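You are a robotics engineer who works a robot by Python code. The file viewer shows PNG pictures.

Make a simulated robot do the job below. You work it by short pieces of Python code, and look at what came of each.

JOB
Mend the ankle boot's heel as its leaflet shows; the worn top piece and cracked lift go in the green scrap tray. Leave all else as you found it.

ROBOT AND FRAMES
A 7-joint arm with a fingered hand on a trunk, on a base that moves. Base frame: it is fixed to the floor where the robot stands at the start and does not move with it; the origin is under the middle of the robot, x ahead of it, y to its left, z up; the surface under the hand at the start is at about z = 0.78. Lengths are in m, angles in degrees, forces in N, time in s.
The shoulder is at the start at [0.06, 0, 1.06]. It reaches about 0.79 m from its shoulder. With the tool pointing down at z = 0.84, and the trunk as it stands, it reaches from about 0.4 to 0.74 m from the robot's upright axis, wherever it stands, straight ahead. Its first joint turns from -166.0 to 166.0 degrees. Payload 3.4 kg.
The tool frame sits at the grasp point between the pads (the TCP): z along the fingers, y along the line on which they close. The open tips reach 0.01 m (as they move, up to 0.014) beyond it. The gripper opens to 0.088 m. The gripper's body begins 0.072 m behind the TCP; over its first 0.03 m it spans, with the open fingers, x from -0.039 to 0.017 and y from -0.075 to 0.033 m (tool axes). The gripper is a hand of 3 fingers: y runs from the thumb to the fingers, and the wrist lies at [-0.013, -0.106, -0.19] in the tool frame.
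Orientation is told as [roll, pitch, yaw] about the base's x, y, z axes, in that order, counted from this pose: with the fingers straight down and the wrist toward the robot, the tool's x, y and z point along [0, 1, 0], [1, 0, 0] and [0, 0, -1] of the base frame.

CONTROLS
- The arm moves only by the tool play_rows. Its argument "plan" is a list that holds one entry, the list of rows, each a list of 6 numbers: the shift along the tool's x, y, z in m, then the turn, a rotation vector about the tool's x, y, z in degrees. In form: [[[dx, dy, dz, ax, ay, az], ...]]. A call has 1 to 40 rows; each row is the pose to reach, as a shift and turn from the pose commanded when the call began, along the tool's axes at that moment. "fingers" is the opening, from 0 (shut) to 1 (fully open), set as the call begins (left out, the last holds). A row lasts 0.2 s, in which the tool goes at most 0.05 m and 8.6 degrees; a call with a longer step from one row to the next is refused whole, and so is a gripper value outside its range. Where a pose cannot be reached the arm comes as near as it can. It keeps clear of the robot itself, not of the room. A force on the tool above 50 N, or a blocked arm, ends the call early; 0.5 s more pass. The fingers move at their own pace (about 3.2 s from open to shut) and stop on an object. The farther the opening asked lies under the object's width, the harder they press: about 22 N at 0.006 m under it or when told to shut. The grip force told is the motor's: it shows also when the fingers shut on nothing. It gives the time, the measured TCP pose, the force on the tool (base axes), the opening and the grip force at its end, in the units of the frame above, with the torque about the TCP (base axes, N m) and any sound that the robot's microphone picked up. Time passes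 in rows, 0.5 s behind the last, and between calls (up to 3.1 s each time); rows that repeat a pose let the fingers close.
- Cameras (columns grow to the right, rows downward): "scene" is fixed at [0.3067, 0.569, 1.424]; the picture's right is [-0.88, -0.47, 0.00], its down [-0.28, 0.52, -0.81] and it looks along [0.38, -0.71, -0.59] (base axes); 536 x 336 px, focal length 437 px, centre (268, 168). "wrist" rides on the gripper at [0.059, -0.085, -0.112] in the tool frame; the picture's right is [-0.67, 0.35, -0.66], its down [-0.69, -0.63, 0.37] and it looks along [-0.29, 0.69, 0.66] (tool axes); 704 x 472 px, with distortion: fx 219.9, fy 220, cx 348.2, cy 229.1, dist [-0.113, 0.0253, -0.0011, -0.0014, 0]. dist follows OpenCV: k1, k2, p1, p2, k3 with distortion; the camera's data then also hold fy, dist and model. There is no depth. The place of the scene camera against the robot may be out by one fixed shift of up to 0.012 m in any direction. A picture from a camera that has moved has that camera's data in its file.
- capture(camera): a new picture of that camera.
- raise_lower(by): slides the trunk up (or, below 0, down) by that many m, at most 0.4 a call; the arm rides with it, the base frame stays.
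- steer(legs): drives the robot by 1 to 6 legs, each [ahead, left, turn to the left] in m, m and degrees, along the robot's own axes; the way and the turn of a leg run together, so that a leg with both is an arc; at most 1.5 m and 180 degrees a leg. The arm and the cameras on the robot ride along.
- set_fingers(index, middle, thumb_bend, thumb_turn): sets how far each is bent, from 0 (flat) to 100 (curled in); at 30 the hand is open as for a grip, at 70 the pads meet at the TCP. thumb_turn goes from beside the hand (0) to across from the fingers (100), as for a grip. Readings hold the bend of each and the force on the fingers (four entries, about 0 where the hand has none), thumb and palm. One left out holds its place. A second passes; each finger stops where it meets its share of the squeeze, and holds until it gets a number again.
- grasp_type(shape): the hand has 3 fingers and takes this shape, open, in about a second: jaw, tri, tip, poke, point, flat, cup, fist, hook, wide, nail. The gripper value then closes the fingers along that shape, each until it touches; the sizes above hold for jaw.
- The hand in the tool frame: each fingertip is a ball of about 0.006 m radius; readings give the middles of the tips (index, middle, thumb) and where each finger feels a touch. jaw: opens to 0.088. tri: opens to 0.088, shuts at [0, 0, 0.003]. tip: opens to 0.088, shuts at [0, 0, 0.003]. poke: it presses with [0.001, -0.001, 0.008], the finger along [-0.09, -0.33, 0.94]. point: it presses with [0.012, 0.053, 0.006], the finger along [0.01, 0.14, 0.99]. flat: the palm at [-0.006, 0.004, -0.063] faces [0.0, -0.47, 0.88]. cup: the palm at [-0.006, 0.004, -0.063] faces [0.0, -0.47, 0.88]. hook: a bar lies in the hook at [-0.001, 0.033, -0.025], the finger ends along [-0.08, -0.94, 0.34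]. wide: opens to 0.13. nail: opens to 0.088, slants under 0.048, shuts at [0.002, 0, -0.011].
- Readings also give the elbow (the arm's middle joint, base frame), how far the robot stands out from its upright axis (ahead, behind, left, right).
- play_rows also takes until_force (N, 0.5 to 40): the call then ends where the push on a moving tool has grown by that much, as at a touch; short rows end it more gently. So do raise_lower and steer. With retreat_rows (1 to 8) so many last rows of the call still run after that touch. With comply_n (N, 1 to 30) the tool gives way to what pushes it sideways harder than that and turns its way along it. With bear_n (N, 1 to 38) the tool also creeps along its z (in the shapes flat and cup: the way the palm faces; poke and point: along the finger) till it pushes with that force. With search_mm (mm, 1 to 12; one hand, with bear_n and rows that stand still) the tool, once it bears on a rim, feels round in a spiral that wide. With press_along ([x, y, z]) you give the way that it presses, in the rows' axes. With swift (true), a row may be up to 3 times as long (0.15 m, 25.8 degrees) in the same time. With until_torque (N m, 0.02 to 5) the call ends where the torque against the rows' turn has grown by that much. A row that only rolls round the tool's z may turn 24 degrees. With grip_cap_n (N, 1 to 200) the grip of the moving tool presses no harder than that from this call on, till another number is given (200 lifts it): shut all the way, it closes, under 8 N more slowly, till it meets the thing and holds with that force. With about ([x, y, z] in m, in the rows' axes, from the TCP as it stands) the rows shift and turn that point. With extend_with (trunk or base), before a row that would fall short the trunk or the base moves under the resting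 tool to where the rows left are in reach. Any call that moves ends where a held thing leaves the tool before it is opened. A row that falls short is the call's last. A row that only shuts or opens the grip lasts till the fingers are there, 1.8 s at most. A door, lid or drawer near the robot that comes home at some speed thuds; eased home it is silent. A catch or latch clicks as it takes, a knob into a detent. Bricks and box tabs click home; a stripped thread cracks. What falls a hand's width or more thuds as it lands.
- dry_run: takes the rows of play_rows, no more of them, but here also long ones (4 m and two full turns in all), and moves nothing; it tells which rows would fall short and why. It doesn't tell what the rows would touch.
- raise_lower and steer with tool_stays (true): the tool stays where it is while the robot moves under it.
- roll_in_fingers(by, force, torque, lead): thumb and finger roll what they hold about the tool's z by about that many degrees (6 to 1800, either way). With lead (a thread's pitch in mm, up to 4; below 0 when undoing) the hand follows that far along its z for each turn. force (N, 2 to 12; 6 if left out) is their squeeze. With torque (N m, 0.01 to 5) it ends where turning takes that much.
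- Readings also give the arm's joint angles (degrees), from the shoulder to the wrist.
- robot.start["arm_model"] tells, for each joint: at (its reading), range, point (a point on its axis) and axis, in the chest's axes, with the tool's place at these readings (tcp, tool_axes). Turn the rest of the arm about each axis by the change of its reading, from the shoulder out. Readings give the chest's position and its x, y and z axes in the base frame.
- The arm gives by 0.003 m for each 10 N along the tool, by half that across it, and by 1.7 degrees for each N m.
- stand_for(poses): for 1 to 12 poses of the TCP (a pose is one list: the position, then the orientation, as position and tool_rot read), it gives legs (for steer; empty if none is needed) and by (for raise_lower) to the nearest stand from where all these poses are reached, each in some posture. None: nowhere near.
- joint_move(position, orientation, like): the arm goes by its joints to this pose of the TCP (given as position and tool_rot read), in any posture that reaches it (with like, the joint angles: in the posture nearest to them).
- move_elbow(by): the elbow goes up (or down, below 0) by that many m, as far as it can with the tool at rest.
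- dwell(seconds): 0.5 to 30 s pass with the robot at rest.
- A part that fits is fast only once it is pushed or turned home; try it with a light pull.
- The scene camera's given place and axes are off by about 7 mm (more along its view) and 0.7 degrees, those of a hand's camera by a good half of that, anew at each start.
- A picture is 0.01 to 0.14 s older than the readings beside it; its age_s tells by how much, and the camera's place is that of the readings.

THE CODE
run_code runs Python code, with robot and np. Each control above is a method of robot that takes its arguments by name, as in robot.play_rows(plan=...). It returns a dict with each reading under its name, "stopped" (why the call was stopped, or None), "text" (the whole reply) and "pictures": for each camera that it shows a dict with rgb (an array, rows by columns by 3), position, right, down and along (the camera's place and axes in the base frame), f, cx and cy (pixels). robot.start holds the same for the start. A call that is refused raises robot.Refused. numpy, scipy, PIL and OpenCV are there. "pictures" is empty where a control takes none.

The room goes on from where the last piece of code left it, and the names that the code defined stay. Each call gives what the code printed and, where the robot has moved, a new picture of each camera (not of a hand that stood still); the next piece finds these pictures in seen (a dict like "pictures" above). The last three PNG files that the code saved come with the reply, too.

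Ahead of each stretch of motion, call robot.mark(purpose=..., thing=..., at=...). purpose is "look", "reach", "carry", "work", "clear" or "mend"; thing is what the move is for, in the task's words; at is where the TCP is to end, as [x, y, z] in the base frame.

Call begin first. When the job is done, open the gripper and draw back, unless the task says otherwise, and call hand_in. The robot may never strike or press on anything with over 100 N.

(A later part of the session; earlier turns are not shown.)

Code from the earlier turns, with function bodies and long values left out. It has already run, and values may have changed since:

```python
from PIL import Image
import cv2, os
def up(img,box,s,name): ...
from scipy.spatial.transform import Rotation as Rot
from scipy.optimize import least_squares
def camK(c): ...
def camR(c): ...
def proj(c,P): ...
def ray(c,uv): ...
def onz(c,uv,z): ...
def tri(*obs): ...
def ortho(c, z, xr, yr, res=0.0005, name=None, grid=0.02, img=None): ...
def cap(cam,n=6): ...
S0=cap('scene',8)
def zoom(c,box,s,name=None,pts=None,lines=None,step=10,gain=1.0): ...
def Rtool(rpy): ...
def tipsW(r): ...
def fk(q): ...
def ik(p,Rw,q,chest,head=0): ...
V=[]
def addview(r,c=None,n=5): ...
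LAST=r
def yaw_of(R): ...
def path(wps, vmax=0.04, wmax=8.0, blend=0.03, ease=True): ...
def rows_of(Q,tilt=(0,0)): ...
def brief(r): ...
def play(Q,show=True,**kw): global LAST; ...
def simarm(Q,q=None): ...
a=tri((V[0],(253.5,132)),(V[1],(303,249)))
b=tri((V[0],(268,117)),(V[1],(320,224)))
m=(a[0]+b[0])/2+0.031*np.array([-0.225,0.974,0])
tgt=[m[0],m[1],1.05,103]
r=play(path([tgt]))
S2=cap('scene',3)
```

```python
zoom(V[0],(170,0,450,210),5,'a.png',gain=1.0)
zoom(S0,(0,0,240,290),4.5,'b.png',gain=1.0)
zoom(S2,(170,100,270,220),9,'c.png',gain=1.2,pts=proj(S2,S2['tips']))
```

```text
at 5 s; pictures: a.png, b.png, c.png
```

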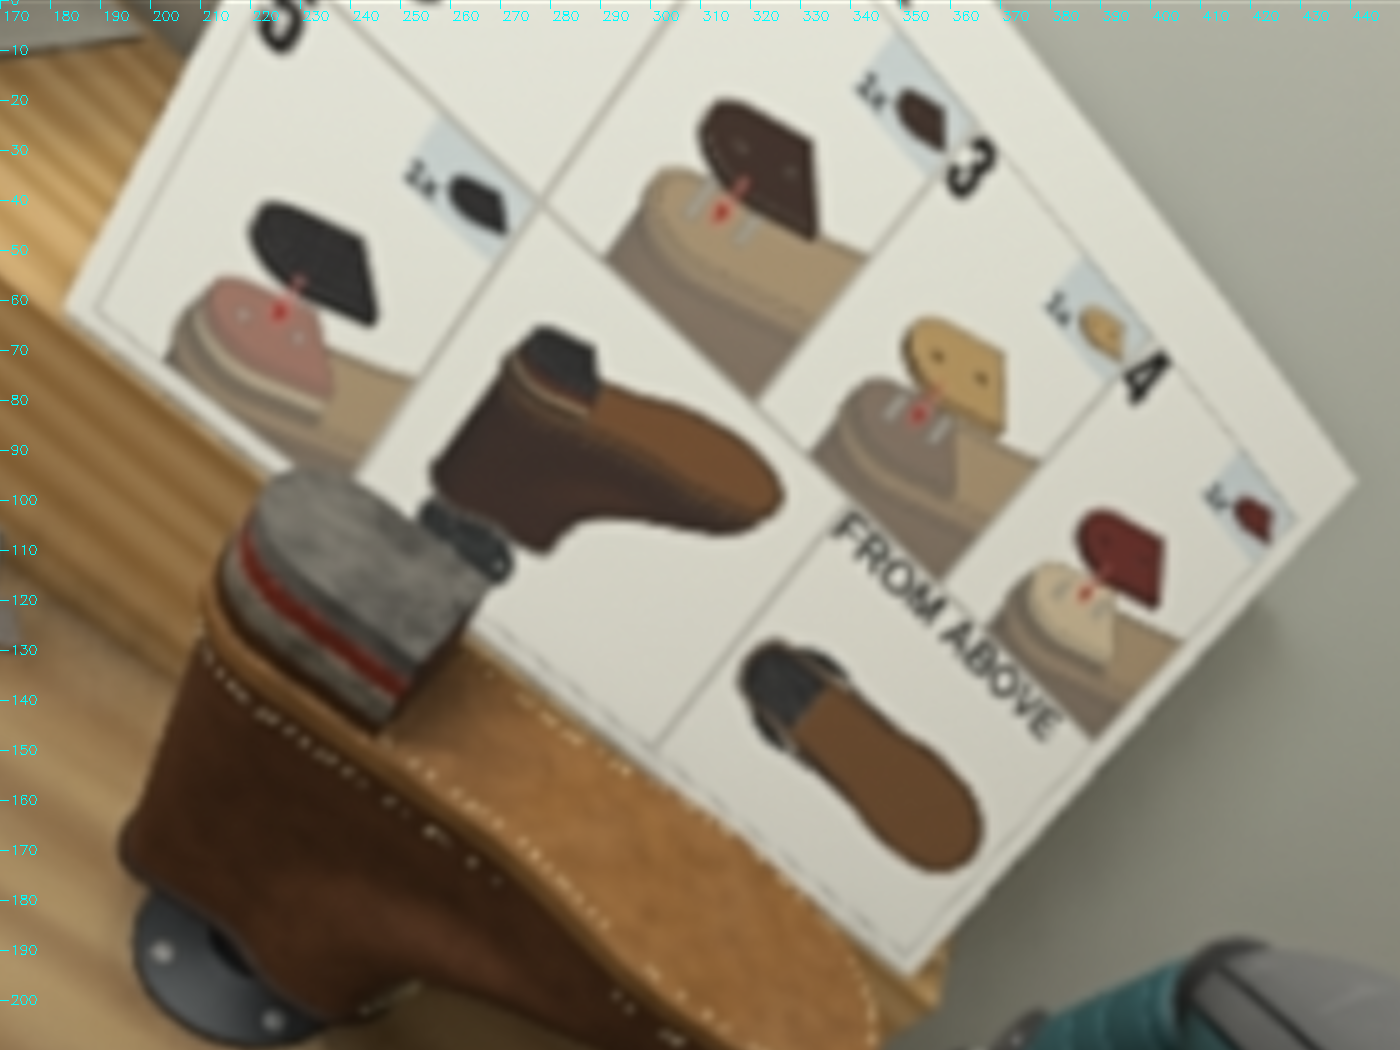

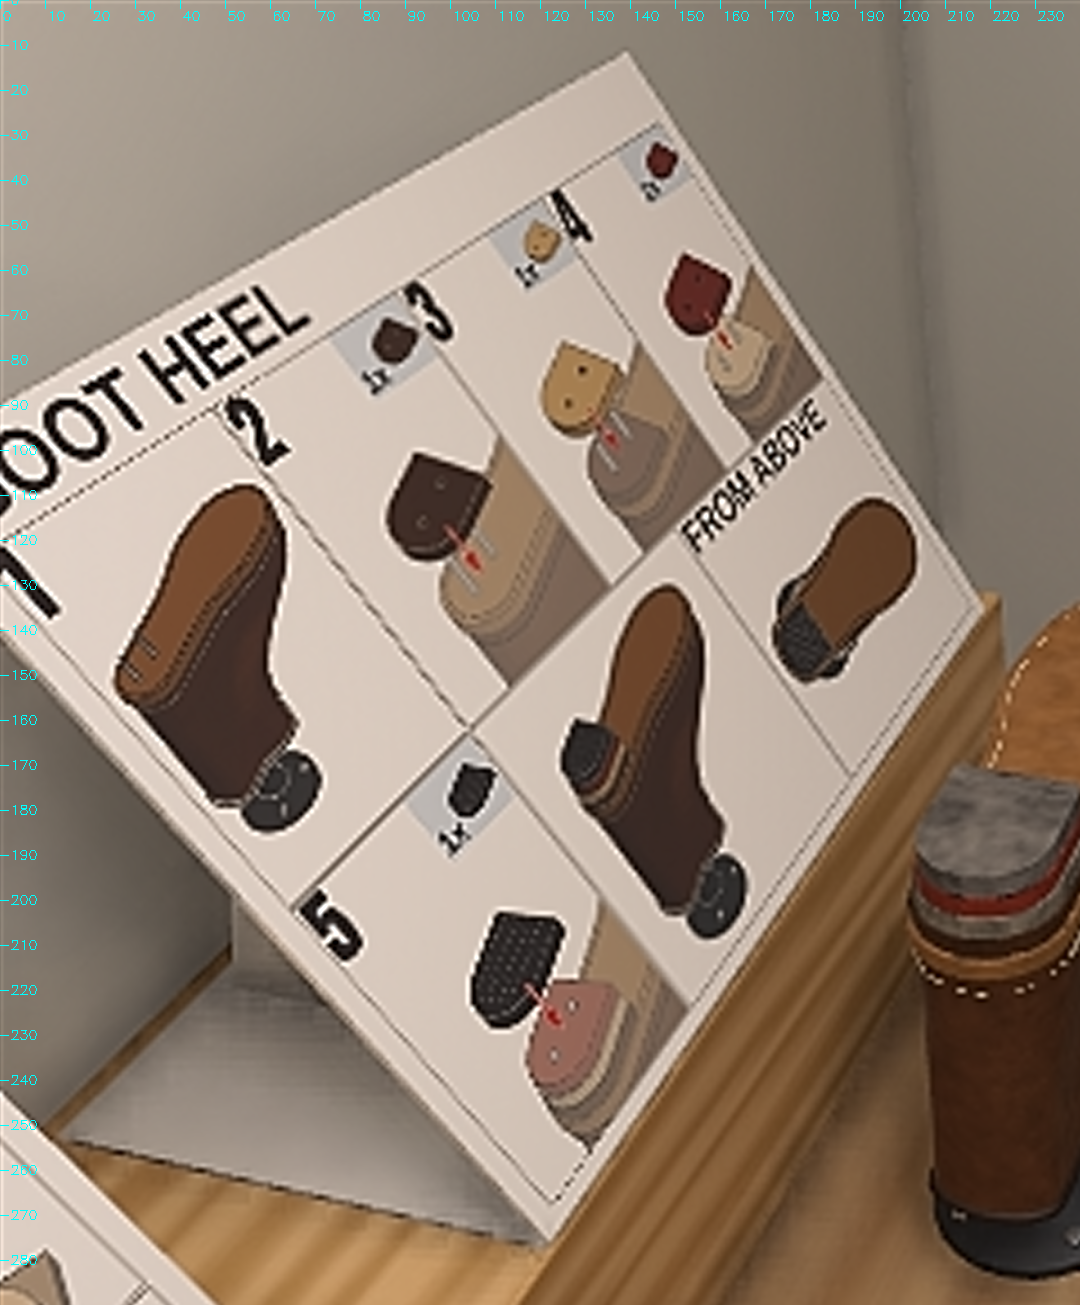

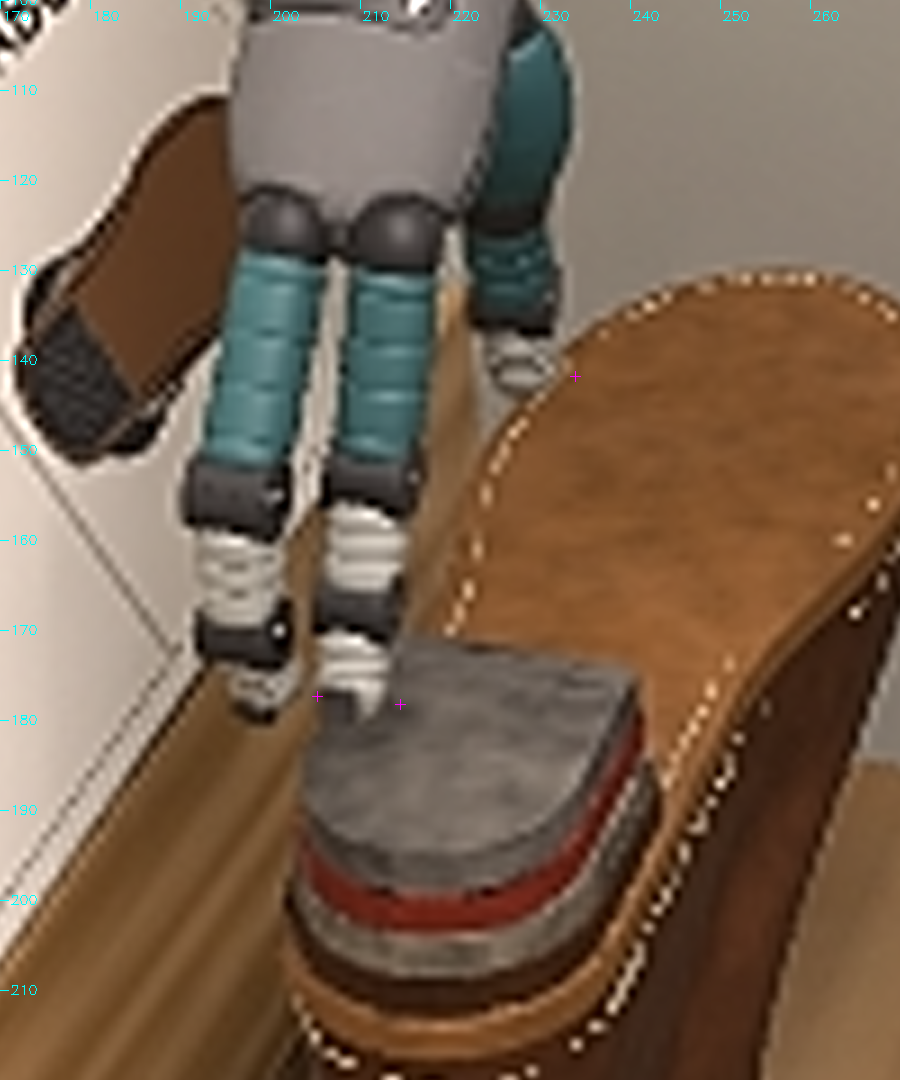

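```python
def blob(c,uv,rad=3.5,sign=-1,it=4):
    g=c['fl'].mean(2); uv=np.array(uv,float)
    for _ in range(it):
        U,W=np.meshgrid(np.arange(-rad-2,rad+2.01,.25),np.arange(-rad-2,rad+2.01,.25))
        p=cv2.remap(g,(U+uv[0]).astype(np.float32),(W+uv[1]).astype(np.float32),cv2.INTER_CUBIC); rr=np.hypot(U,W)
        bg=np.median(p[(rr>rad)&(rr<rad+2)]); w=sign*(p-bg); w=np.clip(w-0.3*w[rr<=rad].max(),0,None)*(rr<=rad)
        uv=uv+np.array([(w*U).sum(),(w*W).sum()])/w.sum()
    return uv
OBS={
'tanA':{0:(67.8,210),1:(104.1,292.1),2:(200.6,189.3)},
'tanB':{0:(93.1,220.8),1:(123.7,304.4),2:(186.9,199.5)},
'disc':{0:(108.6,79.6),1:(173.1,151.2),2:(331,234)},
'h1':{1:(64.5,182.7),2:(284.6,174.7)},'h2':{1:(46.8,168.9),2:(291,170.1)},'h3':{1:(23.5,154.3),2:(296.8,165.5)},
'tc1':{0:(72.6,191),1:(113.6,270),2:(219.5,195.7)},'tc2':{0:(27.5,217.8),1:(68.8,302.6),2:(195.2,173.5)},
'cross':{0:(278.4,40.4),1:(340.1,135.8),2:(446,337.6),'s':(104.3,161.7)},
'icon':{0:(265.6,40.6),1:(327.2,134.7),2:(434.8,323.4),'s':(105,175.3)},
'ar2':{0:(314.2,42.2),1:(376.3,141.2),'s':(105.3,124.6)},'ar5':{0:(225.8,62.4),1:(283.3,150.2),'s':(123,226)},
'lh1':{0:(366.2,75.6),1:(424.3,177.6),'s':(129.3,82.2)},'lh2':{0:(357.5,71.2),1:(416,172.5),'s':(126.3,89.6)},
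'p2a':{0:(290.8,51.6),1:(350.6,147.6),2:(445.6,361.7),'s':(113,153)},'p2b':{0:(321.3,80.2),1:(376.8,177.5),2:(439.5,444.5),'s':(135.5,130)},
'T':{0:(300.6,150),2:(290.3,452.4),'s':(189.3,172.7)},
'heelc':{0:(253.5,132),1:(303,249),2:(253.2,298.6),'s':(240.5,174.3)},
'ltr':{0:(441.8,96.2),1:(498.8,202.8),'s':(139.5,11.5)},'lbl':{0:(182.6,62.2),1:(241.8,145.2),'s':(122.3,275.5)},
'screw':{0:(202.5,190.3),1:(235.8,270),'s':(239,275)}}
for k in ('tanA','tanB','h1','h2','h3'):
    for v in OBS[k]: OBS[k][v]=tuple(blob(V[v],OBS[k][v],rad=3 if v==2 else 6))
OBS['tanB']['s']=(307,334.6)
TIPS_S=[(0,0,(345.5,88)),(0,2,(407.5,99.5)),(2,0,(209.2,176.8)),(2,1,(199.2,176.2)),(2,2,(227.6,140.3))]
TIPS_W=[(0,(353,224)),(1,(364,236)),(2,(300.5,341))]
CT=np.array([0.059,-0.085,-0.112]); 
CR=Rot.from_matrix([Rtool(v['tr']).T@camR(v).T for v in V]).mean().as_matrix()  # camera axes in the tool frame
def mk(c,p,Rc):
    d=dict(c); d['position']=p; d['right'],d['down'],d['along']=Rc.T; return d
def toolpose(v,mode):
    Rw=Rot.from_matrix([Rtool(v['tr']),camR(v).T@CR.T]).mean(weights=[1-mode+1e-6,mode+1e-6]).as_matrix()
    return (1-mode)*v['tp']+mode*(v['position']-camR(v).T@CR.T@CT),Rw
def BA(mode=0.5,sp=0.0006,sr=0.08,stip=0.0015,verbose=True):
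    names=list(OBS); nv=len(V); TP=[toolpose(v,mode) for v in V]
    X0=np.array([tri(*[((S0 if k=='s' else V[k]),uv) for k,uv in OBS[n].items()])[0] for n in names])
    def unpack(x):
        ct=CT+x[:3]; cr=Rot.from_rotvec(x[3:6]).as_matrix()@CR
        s=mk(S0,S0['position']+x[6:9],Rot.from_rotvec(x[9:12]).as_matrix()@camR(S0).T)
        dt=x[12:21].reshape(3,3); dv=x[21:21+6*nv].reshape(nv,6); X=x[21+6*nv:].reshape(-1,3)
        T=[(TP[i][0]+dv[i,:3],Rot.from_rotvec(dv[i,3:]).as_matrix()@TP[i][1]) for i in range(nv)]
        C={i:mk(V[i],T[i][0]+T[i][1]@ct,T[i][1]@cr) for i in range(nv)}; C['s']=s
        return ct,cr,C,T,dt,dv,X
    idx={k:[(i,OBS[n][k]) for i,n in enumerate(names) if k in OBS[n]] for k in list(range(nv))+['s']}
    def f(x,parts=False):
        ct,cr,C,T,dt,dv,X=unpack(x); res=[]
        for k,l in idx.items():
            if l: res.append(((proj(C[k],X[[i for i,_ in l]])-np.array([u for _,u in l]))/0.3).ravel())
        a=np.concatenate(res)
        b=np.concatenate([(proj(C['s'],T[v][0]+T[v][1]@(V[v]['tips'][j]+dt[j]))[0]-uv)/0.7 for v,j,uv in TIPS_S]+[(proj(mk(V[0],ct,cr),V[0]['tips'][j]+dt[j])[0]-uv)/1.2 for j,uv in TIPS_W])
        pr=np.r_[x[:3]/0.003,x[3:6]/np.radians(.35),x[6:9]/0.008,x[9:12]/np.radians(.6),dt.ravel()/stip,dv[:,:3].ravel()/sp,dv[:,3:].ravel()/np.radians(sr)]
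        return (a,b,pr) if parts else np.r_[a,b,pr]
    s=least_squares(f,np.r_[np.zeros(21+6*nv),X0.ravel()],loss='soft_l1',f_scale=2,x_scale=0.001)
    ct,cr,C,T,dt,dv,X=unpack(s.x); a,b,pr=f(s.x,True); sd=np.sqrt(np.diag(np.linalg.inv(s.jac.T@s.jac)))
    print('mode',mode,'cost',round(s.cost,1),'rms px',np.sqrt((a**2).mean())*.3,'cam dt',s.x[:3],'+-',sd[:3],'dr',np.degrees(s.x[3:6]),'scene',s.x[6:9],np.degrees(s.x[9:12]))
    if verbose:
        print('tip offs',dt.tolist()); print('dv',np.c_[dv[:,:3]*1000,np.degrees(dv[:,3:])].round(2))
    return dict(ct=ct,cr=cr,C=C,T=T,X=dict(zip(names,X)),dt=dt)
for mode in (0,1,0.5):
    B=BA(mode); print({k:B['X'][k] for k in ('tanA','tanB','tc1','tc2','heelc','screw')})
```

```text
mode 0 cost 19.8 rms px 0.13914210528816173 cam dt [-0.0005  0.0017 -0.004 ] +- [0.0007 0.0007 0.0011] dr [-0.0217  0.1728  0.2464] scene [-0.0128  0.004  -0.002 ] [-0.3959 -0.1563 -0.078 ]
tip offs [[0.0011500399398135929, -2.290472442196306e-05, 0.00030030466429880747], [0.00010966018077590103, -0.0001221697095602558, 0.0007448400082618192], [1.5287527613793286e-06, -0.00037746208894889937, -0.0002604733031997677]]
dv [[ 0.23  0.1   0.42  0.04 -0.04  0.06]
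 [-0.14 -0.01 -0.25 -0.01  0.05 -0.01]
 [-0.03 -0.11 -0.15  0.01 -0.02 -0.05]]
{'tanA': array([0.4273, 0.2015, 0.7919]), 'tanB': array([0.4345, 0.1731, 0.7906]), 'tc1': array([0.4504, 0.2233, 0.7921]), 'tc2': array([0.3973, 0.2102, 0.7925]), 'heelc': array([0.6028, 0.087 , 0.9988]), 'screw': array([0.5953, 0.1196, 0.7917])}
mode 1 cost 22.4 rms px 0.1388822277484982 cam dt [ 0.0004  0.0008 -0.0048] +- [0.0007 0.0008 0.0011] dr [0.0562 0.1208 0.4514] scene [-0.0141  0.0079  0.0009] [-0.4348 -0.1403 -0.2456]
tip offs [[0.001127301331263644, -0.00040972644460490987, 0.0003909345536912244], [-6.364679191222528e-06, -0.0004844579276355275, 0.0007151240369659047], [0.00013530387561224382, -0.00132395849474928, -0.000119453350681836]]
dv [[ 0.69  0.02 -0.07  0.01 -0.05 -0.01]
 [-0.89  0.15  0.01 -0.01  0.07  0.01]
 [ 0.17 -0.21  0.06  0.01 -0.   -0.02]]
{'tanA': array([0.4257, 0.2021, 0.7899]), 'tanB': array([0.4329, 0.1733, 0.7891]), 'tc1': array([0.4491, 0.224 , 0.7901]), 'tc2': array([0.3954, 0.211 , 0.7904]), 'heelc': array([0.6019, 0.0863, 0.9992]), 'screw': array([0.5946, 0.1189, 0.7903])}
mode 0.5 cost 20.3 rms px 0.13829937136335288 cam dt [-0.0001  0.0013 -0.0044] +- [0.0007 0.0007 0.0011] dr [0.0172 0.1471 0.3528] scene [-0.0134  0.006  -0.0006] [-0.4135 -0.1494 -0.1639]
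tip offs [[0.0011335173938685872, -0.00022218944350084482, 0.00034621548738744646], [4.609810580035953e-05, -0.0003116034251257728, 0.0007317491206258255], [6.659452336562625e-05, -0.0008607310239270244, -0.00018891742104884545]]
dv [[ 0.46  0.06  0.17  0.02 -0.04  0.02]
 [-0.49  0.07 -0.12 -0.01  0.06 -0.  ]
 [ 0.08 -0.16 -0.05  0.01 -0.01 -0.04]]
{'tanA': array([0.4265, 0.2018, 0.7909]), 'tanB': array([0.4337, 0.1732, 0.7899]), 'tc1': array([0.4497, 0.2236, 0.7911]), 'tc2': array([0.3963, 0.2106, 0.7915]), 'heelc': array([0.6024, 0.0867, 0.999 ]), 'screw': array([0.595 , 0.1192, 0.791 ])}
at 5 s; pictures: none, as the robot has not moved
```

```python
def Dshape(w,L,n=24,wf=None,b=None):
    # local: a along the length from the breast (0) to the round back (L); s across
    wf=w if wf is None else wf; b=w/2 if b is None else b
    t=np.linspace(0.1,0.9,n//2)
    br=np.c_[np.zeros_like(t),(t-0.5)*wf]; t2=np.linspace(0.12,1,n//2)
    s1=np.c_[t2*(L-b),wf/2+(w-wf)/2*t2]
    th=np.linspace(np.pi/2,-np.pi/2,n+2)[1:-1]; arc=np.c_[L-b+b*np.cos(th),w/2*np.sin(th)]
    return np.r_[br,s1,arc,s1[::-1]*[1,-1]]
def Dfull(w,L,wf=None,b=None):
    wf=w if wf is None else wf; b=w/2 if b is None else b
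    th=np.linspace(np.pi/2,-np.pi/2,40); t=np.linspace(0,1,8)[:,None]
    A=np.array([0,-wf/2]);Bq=np.array([0,wf/2]);C=np.array([L-b,w/2]);D=np.array([L-b,-w/2])
    return np.r_[A+(Bq-A)*t,Bq+(C-Bq)*t,np.c_[L-b+b*np.cos(th),w/2*np.sin(th)],D+(A-D)*t]
def place(loc,x,y,z,yaw,rx=0,ry=0):
    return np.c_[loc,np.zeros(len(loc))]@Rot.from_euler('xyz',[rx,ry,yaw],degrees=True).as_matrix().T+[x,y,z]
def edges(c,P,Pout,rng=2.0,minG=4):
    uv=proj(c,P); 
    tang=np.gradient(uv,axis=0); d1=np.roll(uv,-1,0)-uv; d0=uv-np.roll(uv,1,0)
    n=len(P)//5
    for i in (0,n): tang[i]=d1[i]
    for i in (n-1,len(P)-1): tang[i]=d0[i]
    nr=np.c_[tang[:,1],-tang[:,0]]; nr/=np.linalg.norm(nr,axis=1)[:,None]
    nr*=np.sign(((proj(c,Pout)-uv)*nr).sum(1))[:,None]
    s=np.arange(-rng-.5,rng+.51,0.1); G=uv[:,None,:]+nr[:,None,:]*s[None,:,None]
    from scipy.ndimage import map_coordinates
    pr=np.stack([map_coordinates(c['fl'][...,k],[G[...,1],G[...,0]],order=3,mode='nearest',prefilter=False) for k in range(3)],-1)
    g=np.linalg.norm(pr[:,10:]-pr[:,:-10],axis=2); ss=s[5:-5]; k=g.argmax(1)
    ok=(k>0)&(k<len(ss)-1)&(g.max(1)>minG)&(uv[:,0]>3)&(uv[:,1]>3)&(uv[:,0]<c['rgb'].shape[1]-4)&(uv[:,1]<c['rgb'].shape[0]-4)
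    return uv+nr*ss[k][:,None],nr,ok
def fitD(cams,p0,free,th=0.008,sil=True,masks=None,rngs=(3,2,1.5,1.5),prior=None,verbose=True):
    # p: dict x,y,z(top),yaw,w,L,dw(front minus back width),db, rx, ry
    p=dict(dw=0,db=0,rx=0,ry=0,th=th); p.update(p0)
    sc_={'yaw':1,'rx':1,'ry':1}
    def model(p,c,out=0):
        loc=Dshape(p['w']+2*out,p['L']+2*out,24,p['w']+p['dw']+2*out,p['w']/2+p['db']+out)-[out,0]
        return place(loc,p['x'],p['y'],p['z'],p['yaw'],p['rx'],p['ry'])
    for rg in rngs:
        E=[]
        for i,c in enumerate(cams):
            P=model(p,c); Po=model(p,c,0.001); low=(((Po-P)*(c['position']-P)).sum(1)>0)*(1.0 if (sil[i] if isinstance(sil,(list,tuple)) else sil) else 0.0)
            dz=np.outer(low,[0,0,-1.0])
            e,nr,ok=edges(c,P+dz*p['th'],Po+dz*p['th'],rg)
            ok&=(np.roll(low,1)==low)&(np.roll(low,-1)==low)
            if masks and masks[i] is not None: ok&=masks[i](proj(c,P+dz*p['th']),low)
            E.append((e,nr,ok,dz))
        def f(x):
            q=dict(p); q.update(zip(free,x)); res=[]
            for c,(e,nr,ok,dz) in zip(cams,E): res.append((((proj(c,model(q,c)+dz*q['th'])-e)*nr).sum(1))[ok])
            if prior: res.append(np.array([(q[k]-m)/s*0.3 for k,(m,s) in prior.items()]))
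            return np.concatenate(res)
        s=least_squares(f,[p[k] for k in free],loss='soft_l1',f_scale=0.3,x_scale=[sc_.get(k,0.001) for k in free]); p.update(zip(free,s.x))
    if verbose: print({k:round(float(v),4) for k,v in p.items()},'rms',round(float(np.sqrt((s.fun**2).mean())),2),len(s.fun))
    p['E']=E
    return p
def outline(c,p,dz=0): return proj(c,place(Dfull(p['w'],p['L'],p['w']+p.get('dw',0),p['w']/2+p.get('db',0)),p['x'],p['y'],p['z']+dz,p['yaw'],p.get('rx',0),p.get('ry',0)))
def showfit(cams,p,name,gain=1.3,size=600,both=True):
    ims=[]
    for i,c in enumerate(cams):
        L=[outline(c,p)]+([outline(c,p,-p['th'])] if both else []); m=L[0].mean(0); h=np.abs(L[0]-m).max()+10
        e=p['E'][i] if 'E' in p and i<len(p['E']) else None
        ims.append(cv2.resize(zoom(c,(m[0]-h,m[1]-h,m[0]+h,m[1]+h),size/(2*h),lines=L,pts=None if e is None else e[0][e[2]],gain=gain),(size,size)))
    Image.fromarray(np.hstack(ims)).save(name)
C=B['C']; cams=[C[0],C[1],C[2]]
TAN=fitD(cams,dict(x=0.423,y=0.217,z=0.790,yaw=-76,w=0.055,L=0.066),['x','y','z','yaw','w','L','dw','db'],sil=False); showfit(cams,TAN,'a.png',1.0)
BLK=fitD(cams,dict(x=0.523,y=0.254,z=0.790,yaw=-83,w=0.049,L=0.061),['x','y','z','yaw','w','L','dw','db','th'],rngs=(4,3,2,1.5,1.5)); showfit(cams,BLK,'b.png')
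cams4=cams+[C['s']]
TOP=fitD(cams4,dict(x=0.626,y=0.092,z=0.999,yaw=103,w=0.049,L=0.061),['x','y','z','yaw','w','L'],sil=False,rngs=(2,1.5,1.2,1.2),masks=[None,None,lambda uv,l:~((uv[:,0]>290)&(uv[:,1]>305)),None]); showfit(cams4,TOP,'c.png',size=480)
```

```text
{'dw': 0.0001, 'db': 0.0003, 'rx': 0.0, 'ry': 0.0, 'th': 0.008, 'x': 0.4228, 'y': 0.2172, 'z': 0.7911, 'yaw': -76.1557, 'w': 0.0547, 'L': 0.0642} rms 0.12 180
{'dw': 0.0008, 'db': 0.0002, 'rx': 0.0, 'ry': 0.0, 'th': 0.0071, 'x': 0.5218, 'y': 0.2567, 'z': 0.7906, 'yaw': -83.3958, 'w': 0.0499, 'L': 0.062} rms 0.18 167
{'dw': 0.0, 'db': 0.0, 'rx': 0.0, 'ry': 0.0, 'th': 0.008, 'x': 0.6267, 'y': 0.0921, 'z': 0.9996, 'yaw': 102.9827, 'w': 0.0499, 'L': 0.0614} rms 0.36 198
at 5 s; pictures: a.png, b.png, c.png
```

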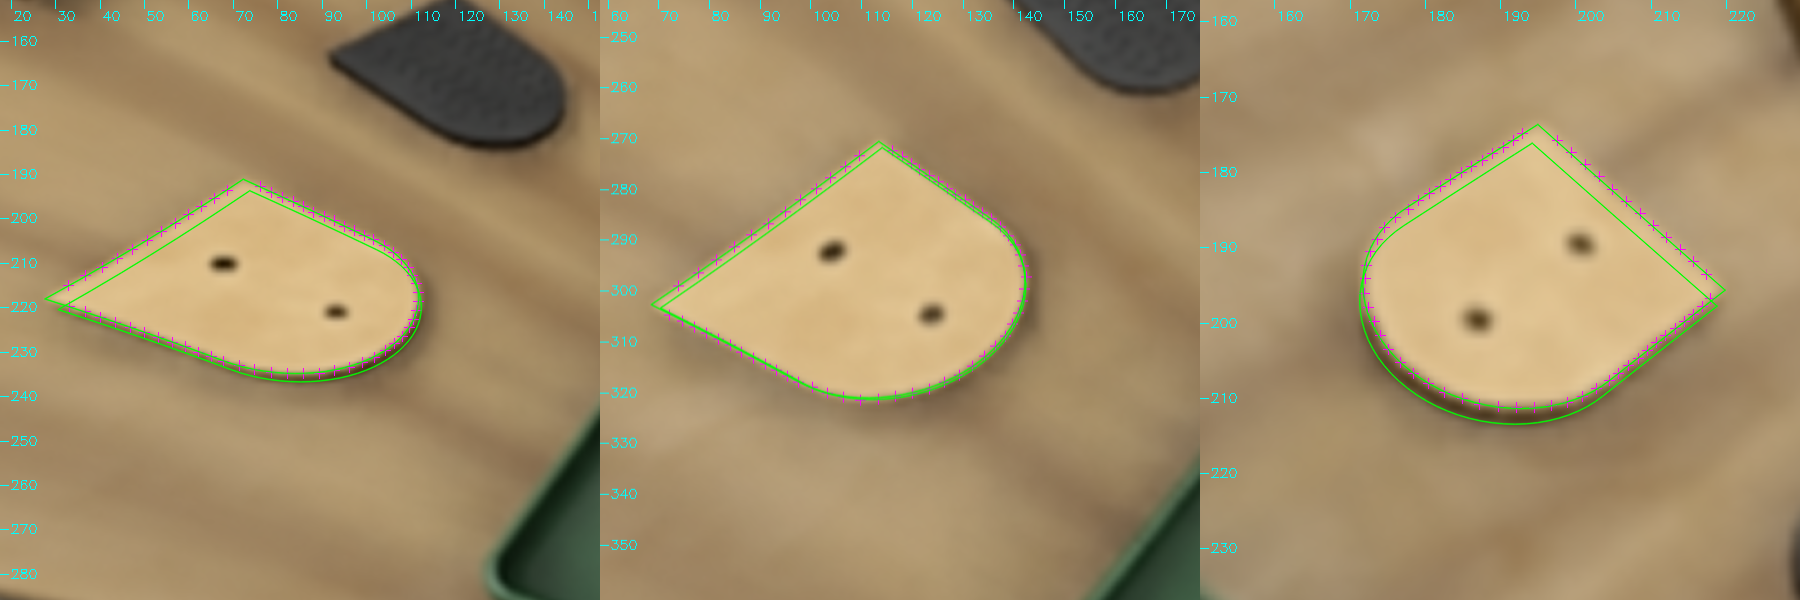

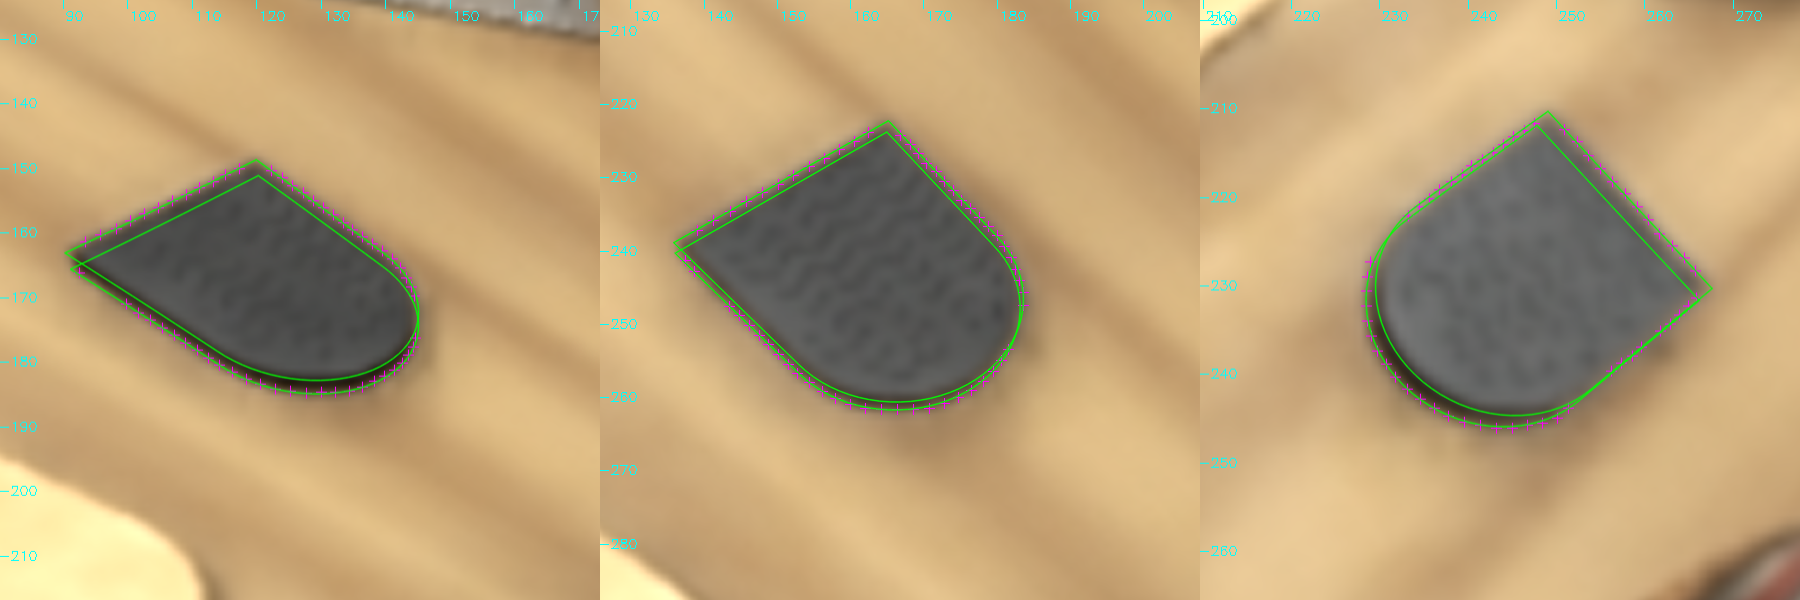

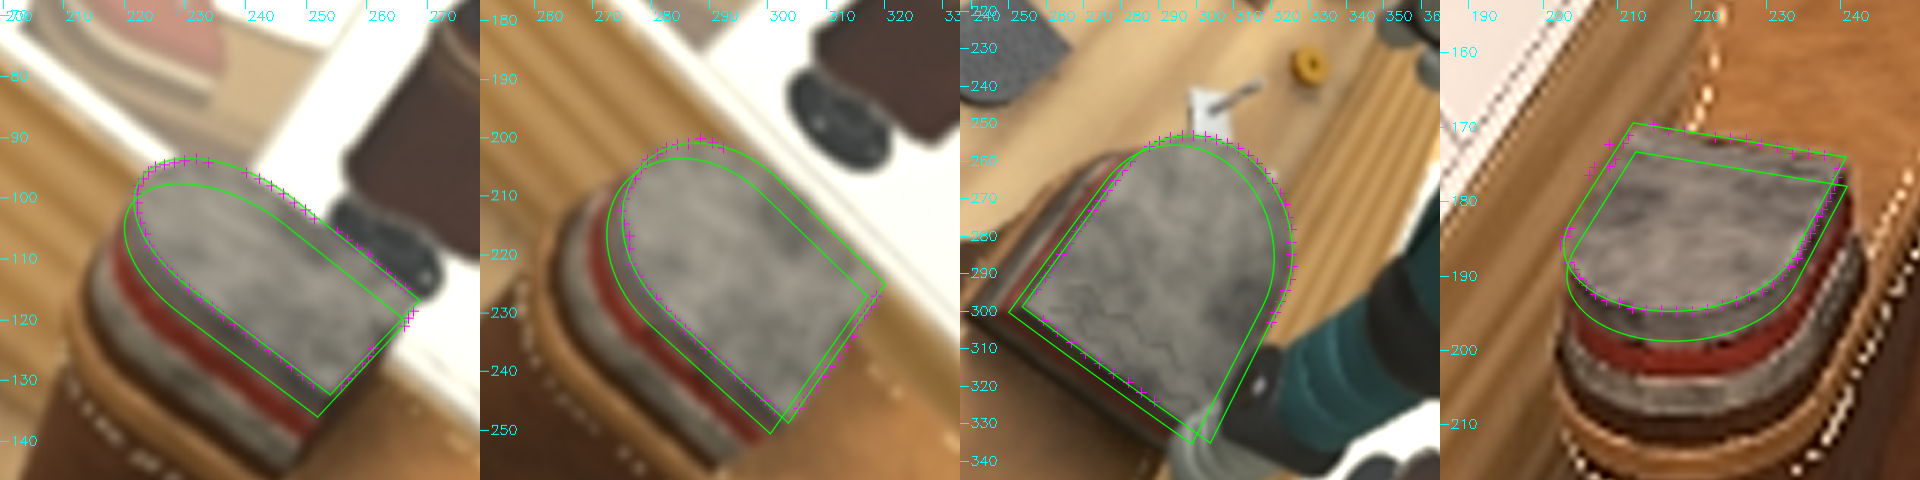

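```python
def side_unwrap(c,face,zr=(0.955,1.005),res=0.0001):
    ax=np.array([np.cos(np.radians(103)),np.sin(np.radians(103)),0]); sd=np.array([-ax[1],ax[0],0]); o=np.array([TOP['x'],TOP['y'],0])
    zs=np.arange(zr[1],zr[0],-res); t=np.arange(0,0.03,res); Z,T=np.meshgrid(zs,t,indexing='ij')
    grow=np.clip((0.996-Z)/0.008,0,3)*0.0012
    if face=='breast': P=o+sd*(0.022-T)[...,None]
    if face=='side': P=o+ax*(T+0.003)[...,None]+sd*(0.025+grow)[...,None]
    if face=='back':
        th=(T/0.03)*1.0; P=o+ax*(0.0365+(0.025+grow)*np.cos(th))[...,None]+sd*((0.025+grow)*np.sin(th))[...,None]
    P=P+Z[...,None]*[0,0,1]; uv=proj(c,P.reshape(-1,3)).reshape(*Z.shape,2).astype(np.float32)
    im=np.clip(cv2.remap(c['fl'],uv[...,0],uv[...,1],cv2.INTER_CUBIC)*1.8,0,255).astype(np.uint8)
    for z in np.arange(0.956,1.005,0.004):
        y=int((zr[1]-z)/res); cv2.line(im,(0,y),(25,y),(0,255,255),1); cv2.putText(im,'%.3f'%z,(28,y+4),0,0.4,(0,255,255),1)
    return im
Image.fromarray(np.hstack([side_unwrap(C[2],'breast'),side_unwrap(C[0],'side'),side_unwrap(C[1],'side'),side_unwrap(C['s'],'back')])).resize((1800,750)).save('a.png')
def loc(p,P):
    return (np.array(P)-[p['x'],p['y'],p['z']])@Rot.from_euler('z',p['yaw'],degrees=True).as_matrix()
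for k in ('tanA','tanB'): print([loc(TAN,onz(C[v],OBS[k][v],TAN['z'])) for v in range(3)])
```

```text
[array([ 0.016 , -0.0001,  0.    ]), array([ 0.0159, -0.0001,  0.    ]), array([0.0158, 0.    , 0.    ])]
[array([ 0.0458, -0.0002,  0.    ]), array([ 0.0457, -0.0001,  0.    ]), array([0.0458, 0.0005, 0.    ])]
at 5 s; pictures: a.png
```

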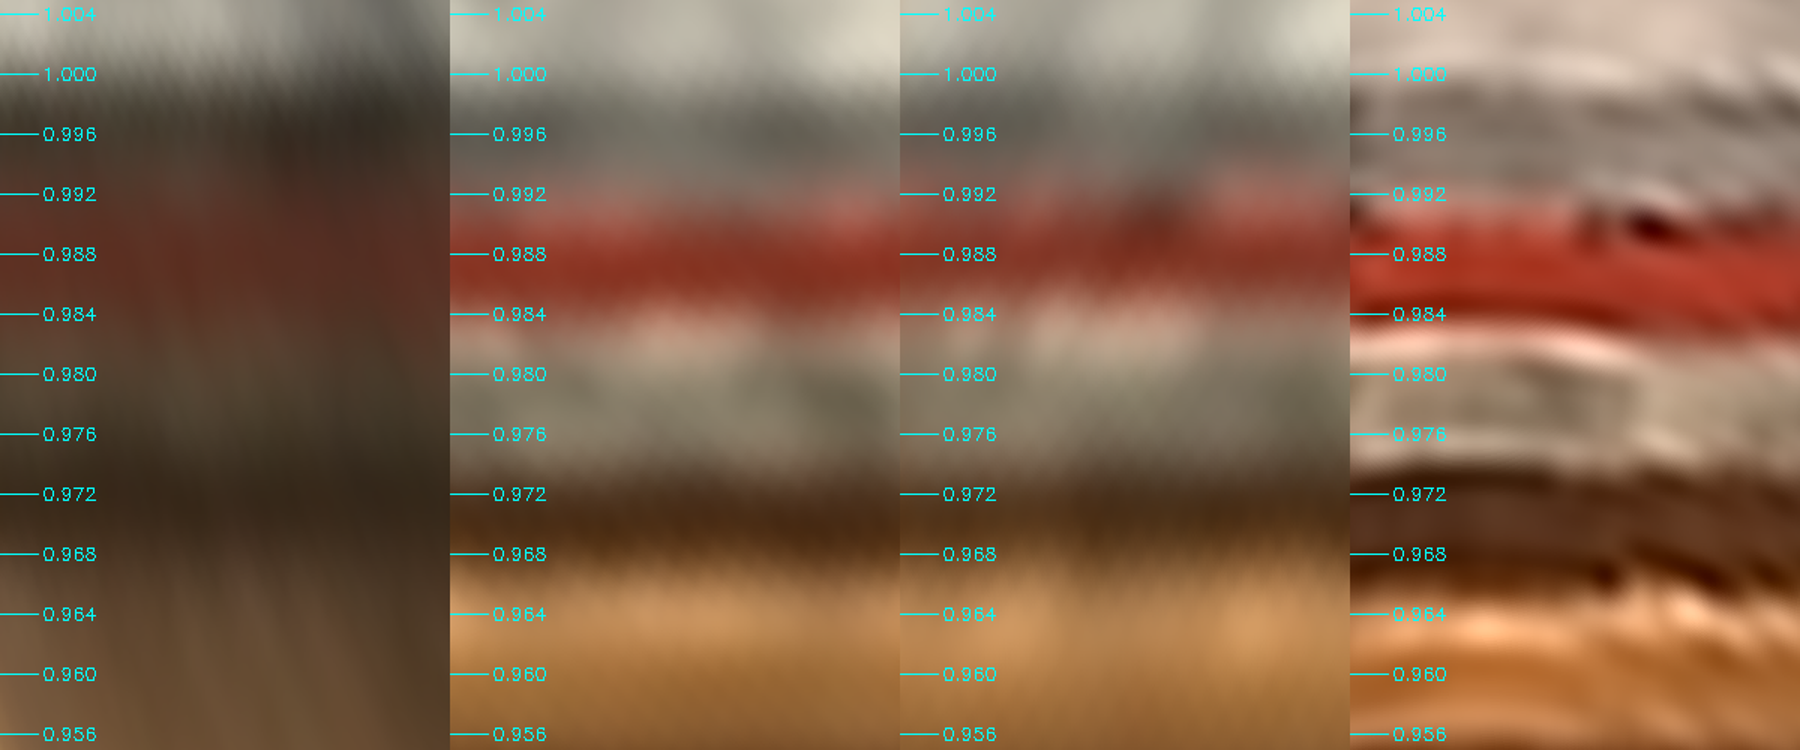

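```python
AXH=np.array([np.cos(np.radians(103)),np.sin(np.radians(103)),0]); XH=Rtool([0,0,103])[:,0]
O=np.array([TOP['x'],TOP['y'],0])
c=O+AXH*0.0305+XH*0.001
robot.mark(purpose='reach',thing='worn top piece',at=[float(c[0]),float(c[1]),1.003])
r=play(path([[c[0],c[1],1.003,103]],vmax=0.012),fingers=0.85); addview(r)
def calcam(v,mode=0.5):
    p,Rw=toolpose(v,mode); return mk(v,p+Rw@B['ct'],Rw@B['cr'])
def calscene(n=3):
    s=cap('scene',n); return mk(s,B['C']['s']['position'],camR(B['C']['s']).T)
c3=calcam(V[-1]); s3=calscene()
print(tipsW(r), loc(TOP,tipsW(r)))
zoom(c3,(260,190,400,340),7,'a.png',lines=[outline(c3,TOP),outline(c3,TOP,-0.008)],pts=proj(c3,tipsW(r)),gain=1.6)
zoom(s3,(185,140,265,225),11,'b.png',pts=proj(s3,tipsW(r)),gain=1.3)
```

```text
stopped: None
t: 7.2
position: [0.6211, 0.1224, 1.0031]
tool_rot: [0.1, -0.1, 102.7]
force: [0.5, -0.5, -0.1]
ft_torque: [0.02, 0.02, 0.01]
grip_width: 0.0758
grip_force: 0.0
bend: [35.0, 36.0, 36.0, 98.0]
finger forces: [0.1, 0.1, 0.0, 0.0, 0.1, 0.0]
fingertips: [[0.0044, 0.0441, 0.0043], [-0.0091, 0.0434, 0.0021], [0.0, -0.0435, 0.0033]]
joint angles: [11.8, 43.6, -8.8, 58.9, 40.8, 91.6, -112.4]
joints allow a turn about the tool's z of: [220.0, -20.0]
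chest position: [0.0847, 0.0398, 1.0581]
view 3 cam in tool [ 0.0598 -0.0849 -0.1129] [-0.2841  0.6934  0.6622] [-0.6706  0.3498 -0.6541]
[[0.6071 0.1645 0.9989]
 [0.6204 0.1667 1.0011]
 [0.6307 0.08   0.9997]] [[ 0.0749  0.0029 -0.0007]
 [ 0.0742 -0.0106  0.0015]
 [-0.0127 -0.0011  0.0002]]
at 7 s; pictures: scene, wrist, a.png, b.png
```

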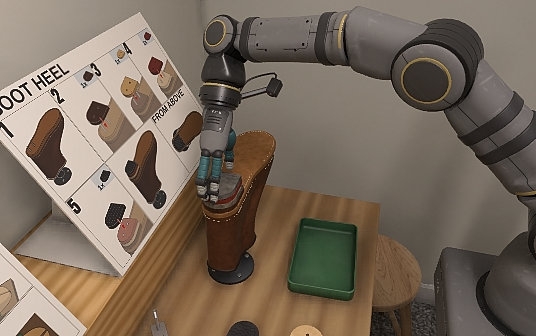

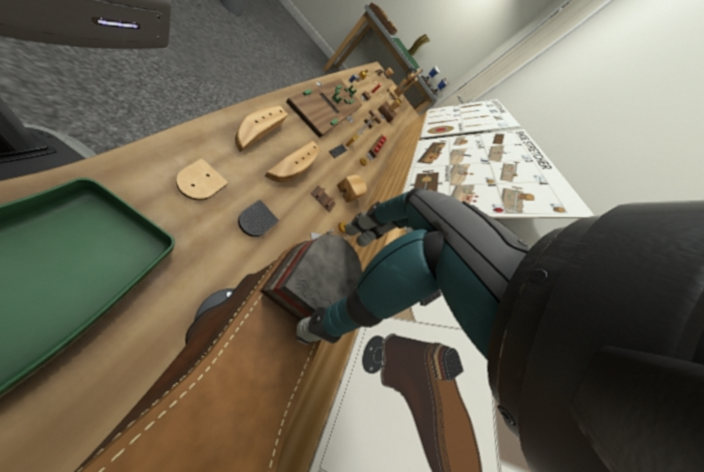

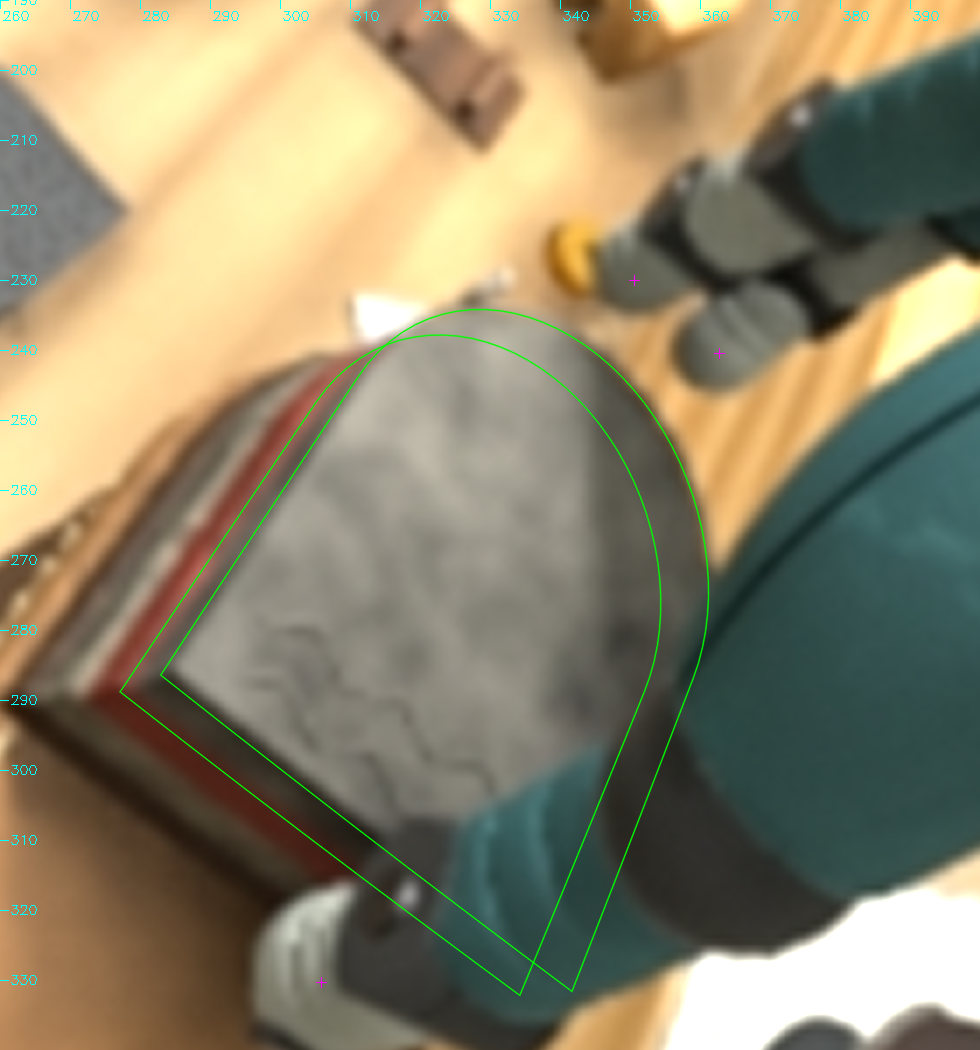

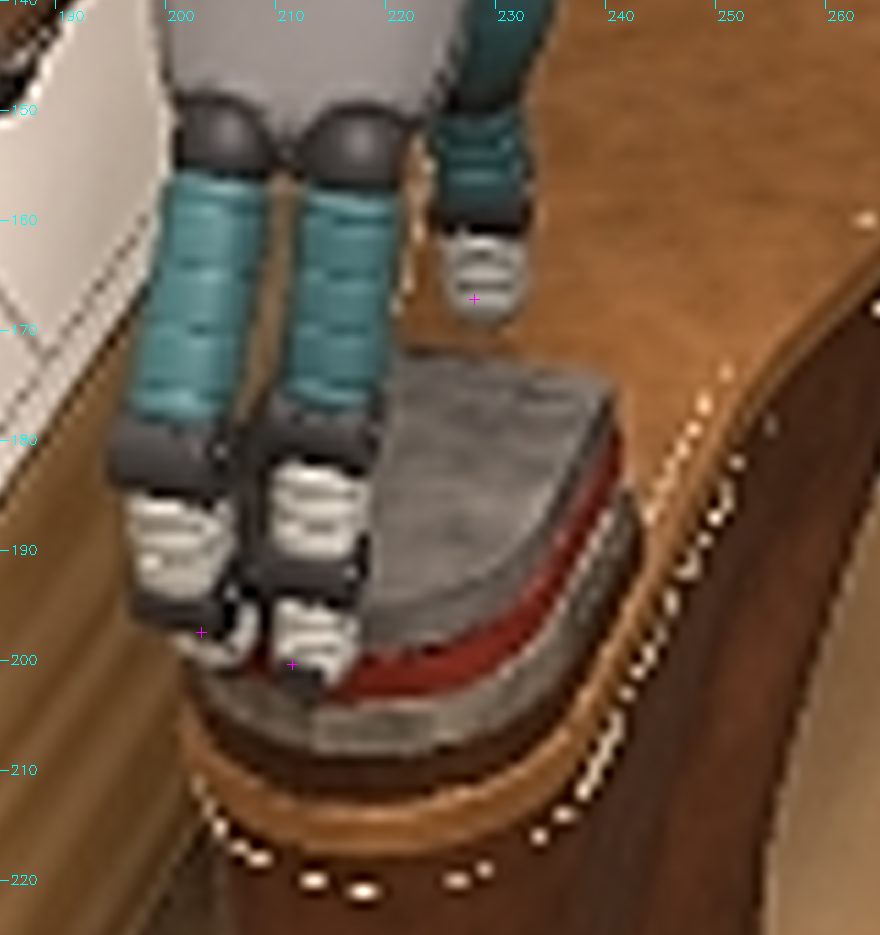

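```python
c=O+AXH*0.0303+XH*0.0025
g=[c[0],c[1],0.9993,103]
robot.mark(purpose='reach',thing='worn top piece',at=[float(x) for x in g[:3]])
r=play([g]*5,fingers=0.0); addview(r)
def look(p=None,gain=1.6,box=(250,190,400,350)):
    c3=calcam(V[-1]); s3=calscene(); r=LAST
    print('tips in heel frame',loc(TOP,tipsW(r)).round(4).tolist())
    zoom(c3,box,6.5,'a.png',lines=None if p is None else [outline(c3,p),outline(c3,p,-0.0083)],pts=proj(c3,tipsW(r)),gain=gain)
    zoom(s3,(185,135,265,225),11,'b.png',gain=1.3)
    return c3,s3
look(TOP)
```

```text
stopped: None
t: 8.8
position: [0.6196, 0.1219, 0.9997]
tool_rot: [0.1, -0.1, 102.7]
force: [1.2, -0.5, 0.1]
mean force: [0.07, -0.11, 0.14]
ft_torque: [0.0, 0.0, -0.04]
grip_width: 0.0562
grip_force: 21.4
bend: [44.0, 44.0, 46.0, 99.0]
finger forces: [11.5, 6.9, 0.0, 0.0, 18.9, 0.0]
fingertips: [[0.0051, 0.0345, 0.0043], [-0.0093, 0.0333, 0.0021], [-0.0004, -0.0327, 0.0026]]
touch: [[0.0049, 0.0314, 0.0044], [-0.0082, 0.0313, 0.0029], [0.0004, -0.0302, 0.0037]]
joint angles: [11.8, 43.2, -8.8, 60.2, 40.7, 90.9, -113.0]
joints allow a turn about the tool's z of: [220.0, -30.0]
chest position: [0.0849, 0.0397, 1.0581]
view 4 cam in tool [ 0.0598 -0.0863 -0.1139] [-0.2843  0.6918  0.6637] [-0.6714  0.3505 -0.653 ]
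tips in heel frame [[0.0652, 0.0052, -0.0041], [0.0639, -0.0092, -0.0019], [-0.002, 0.0, -0.0025]]
at 9 s; pictures: scene, wrist, a.png, b.png
```

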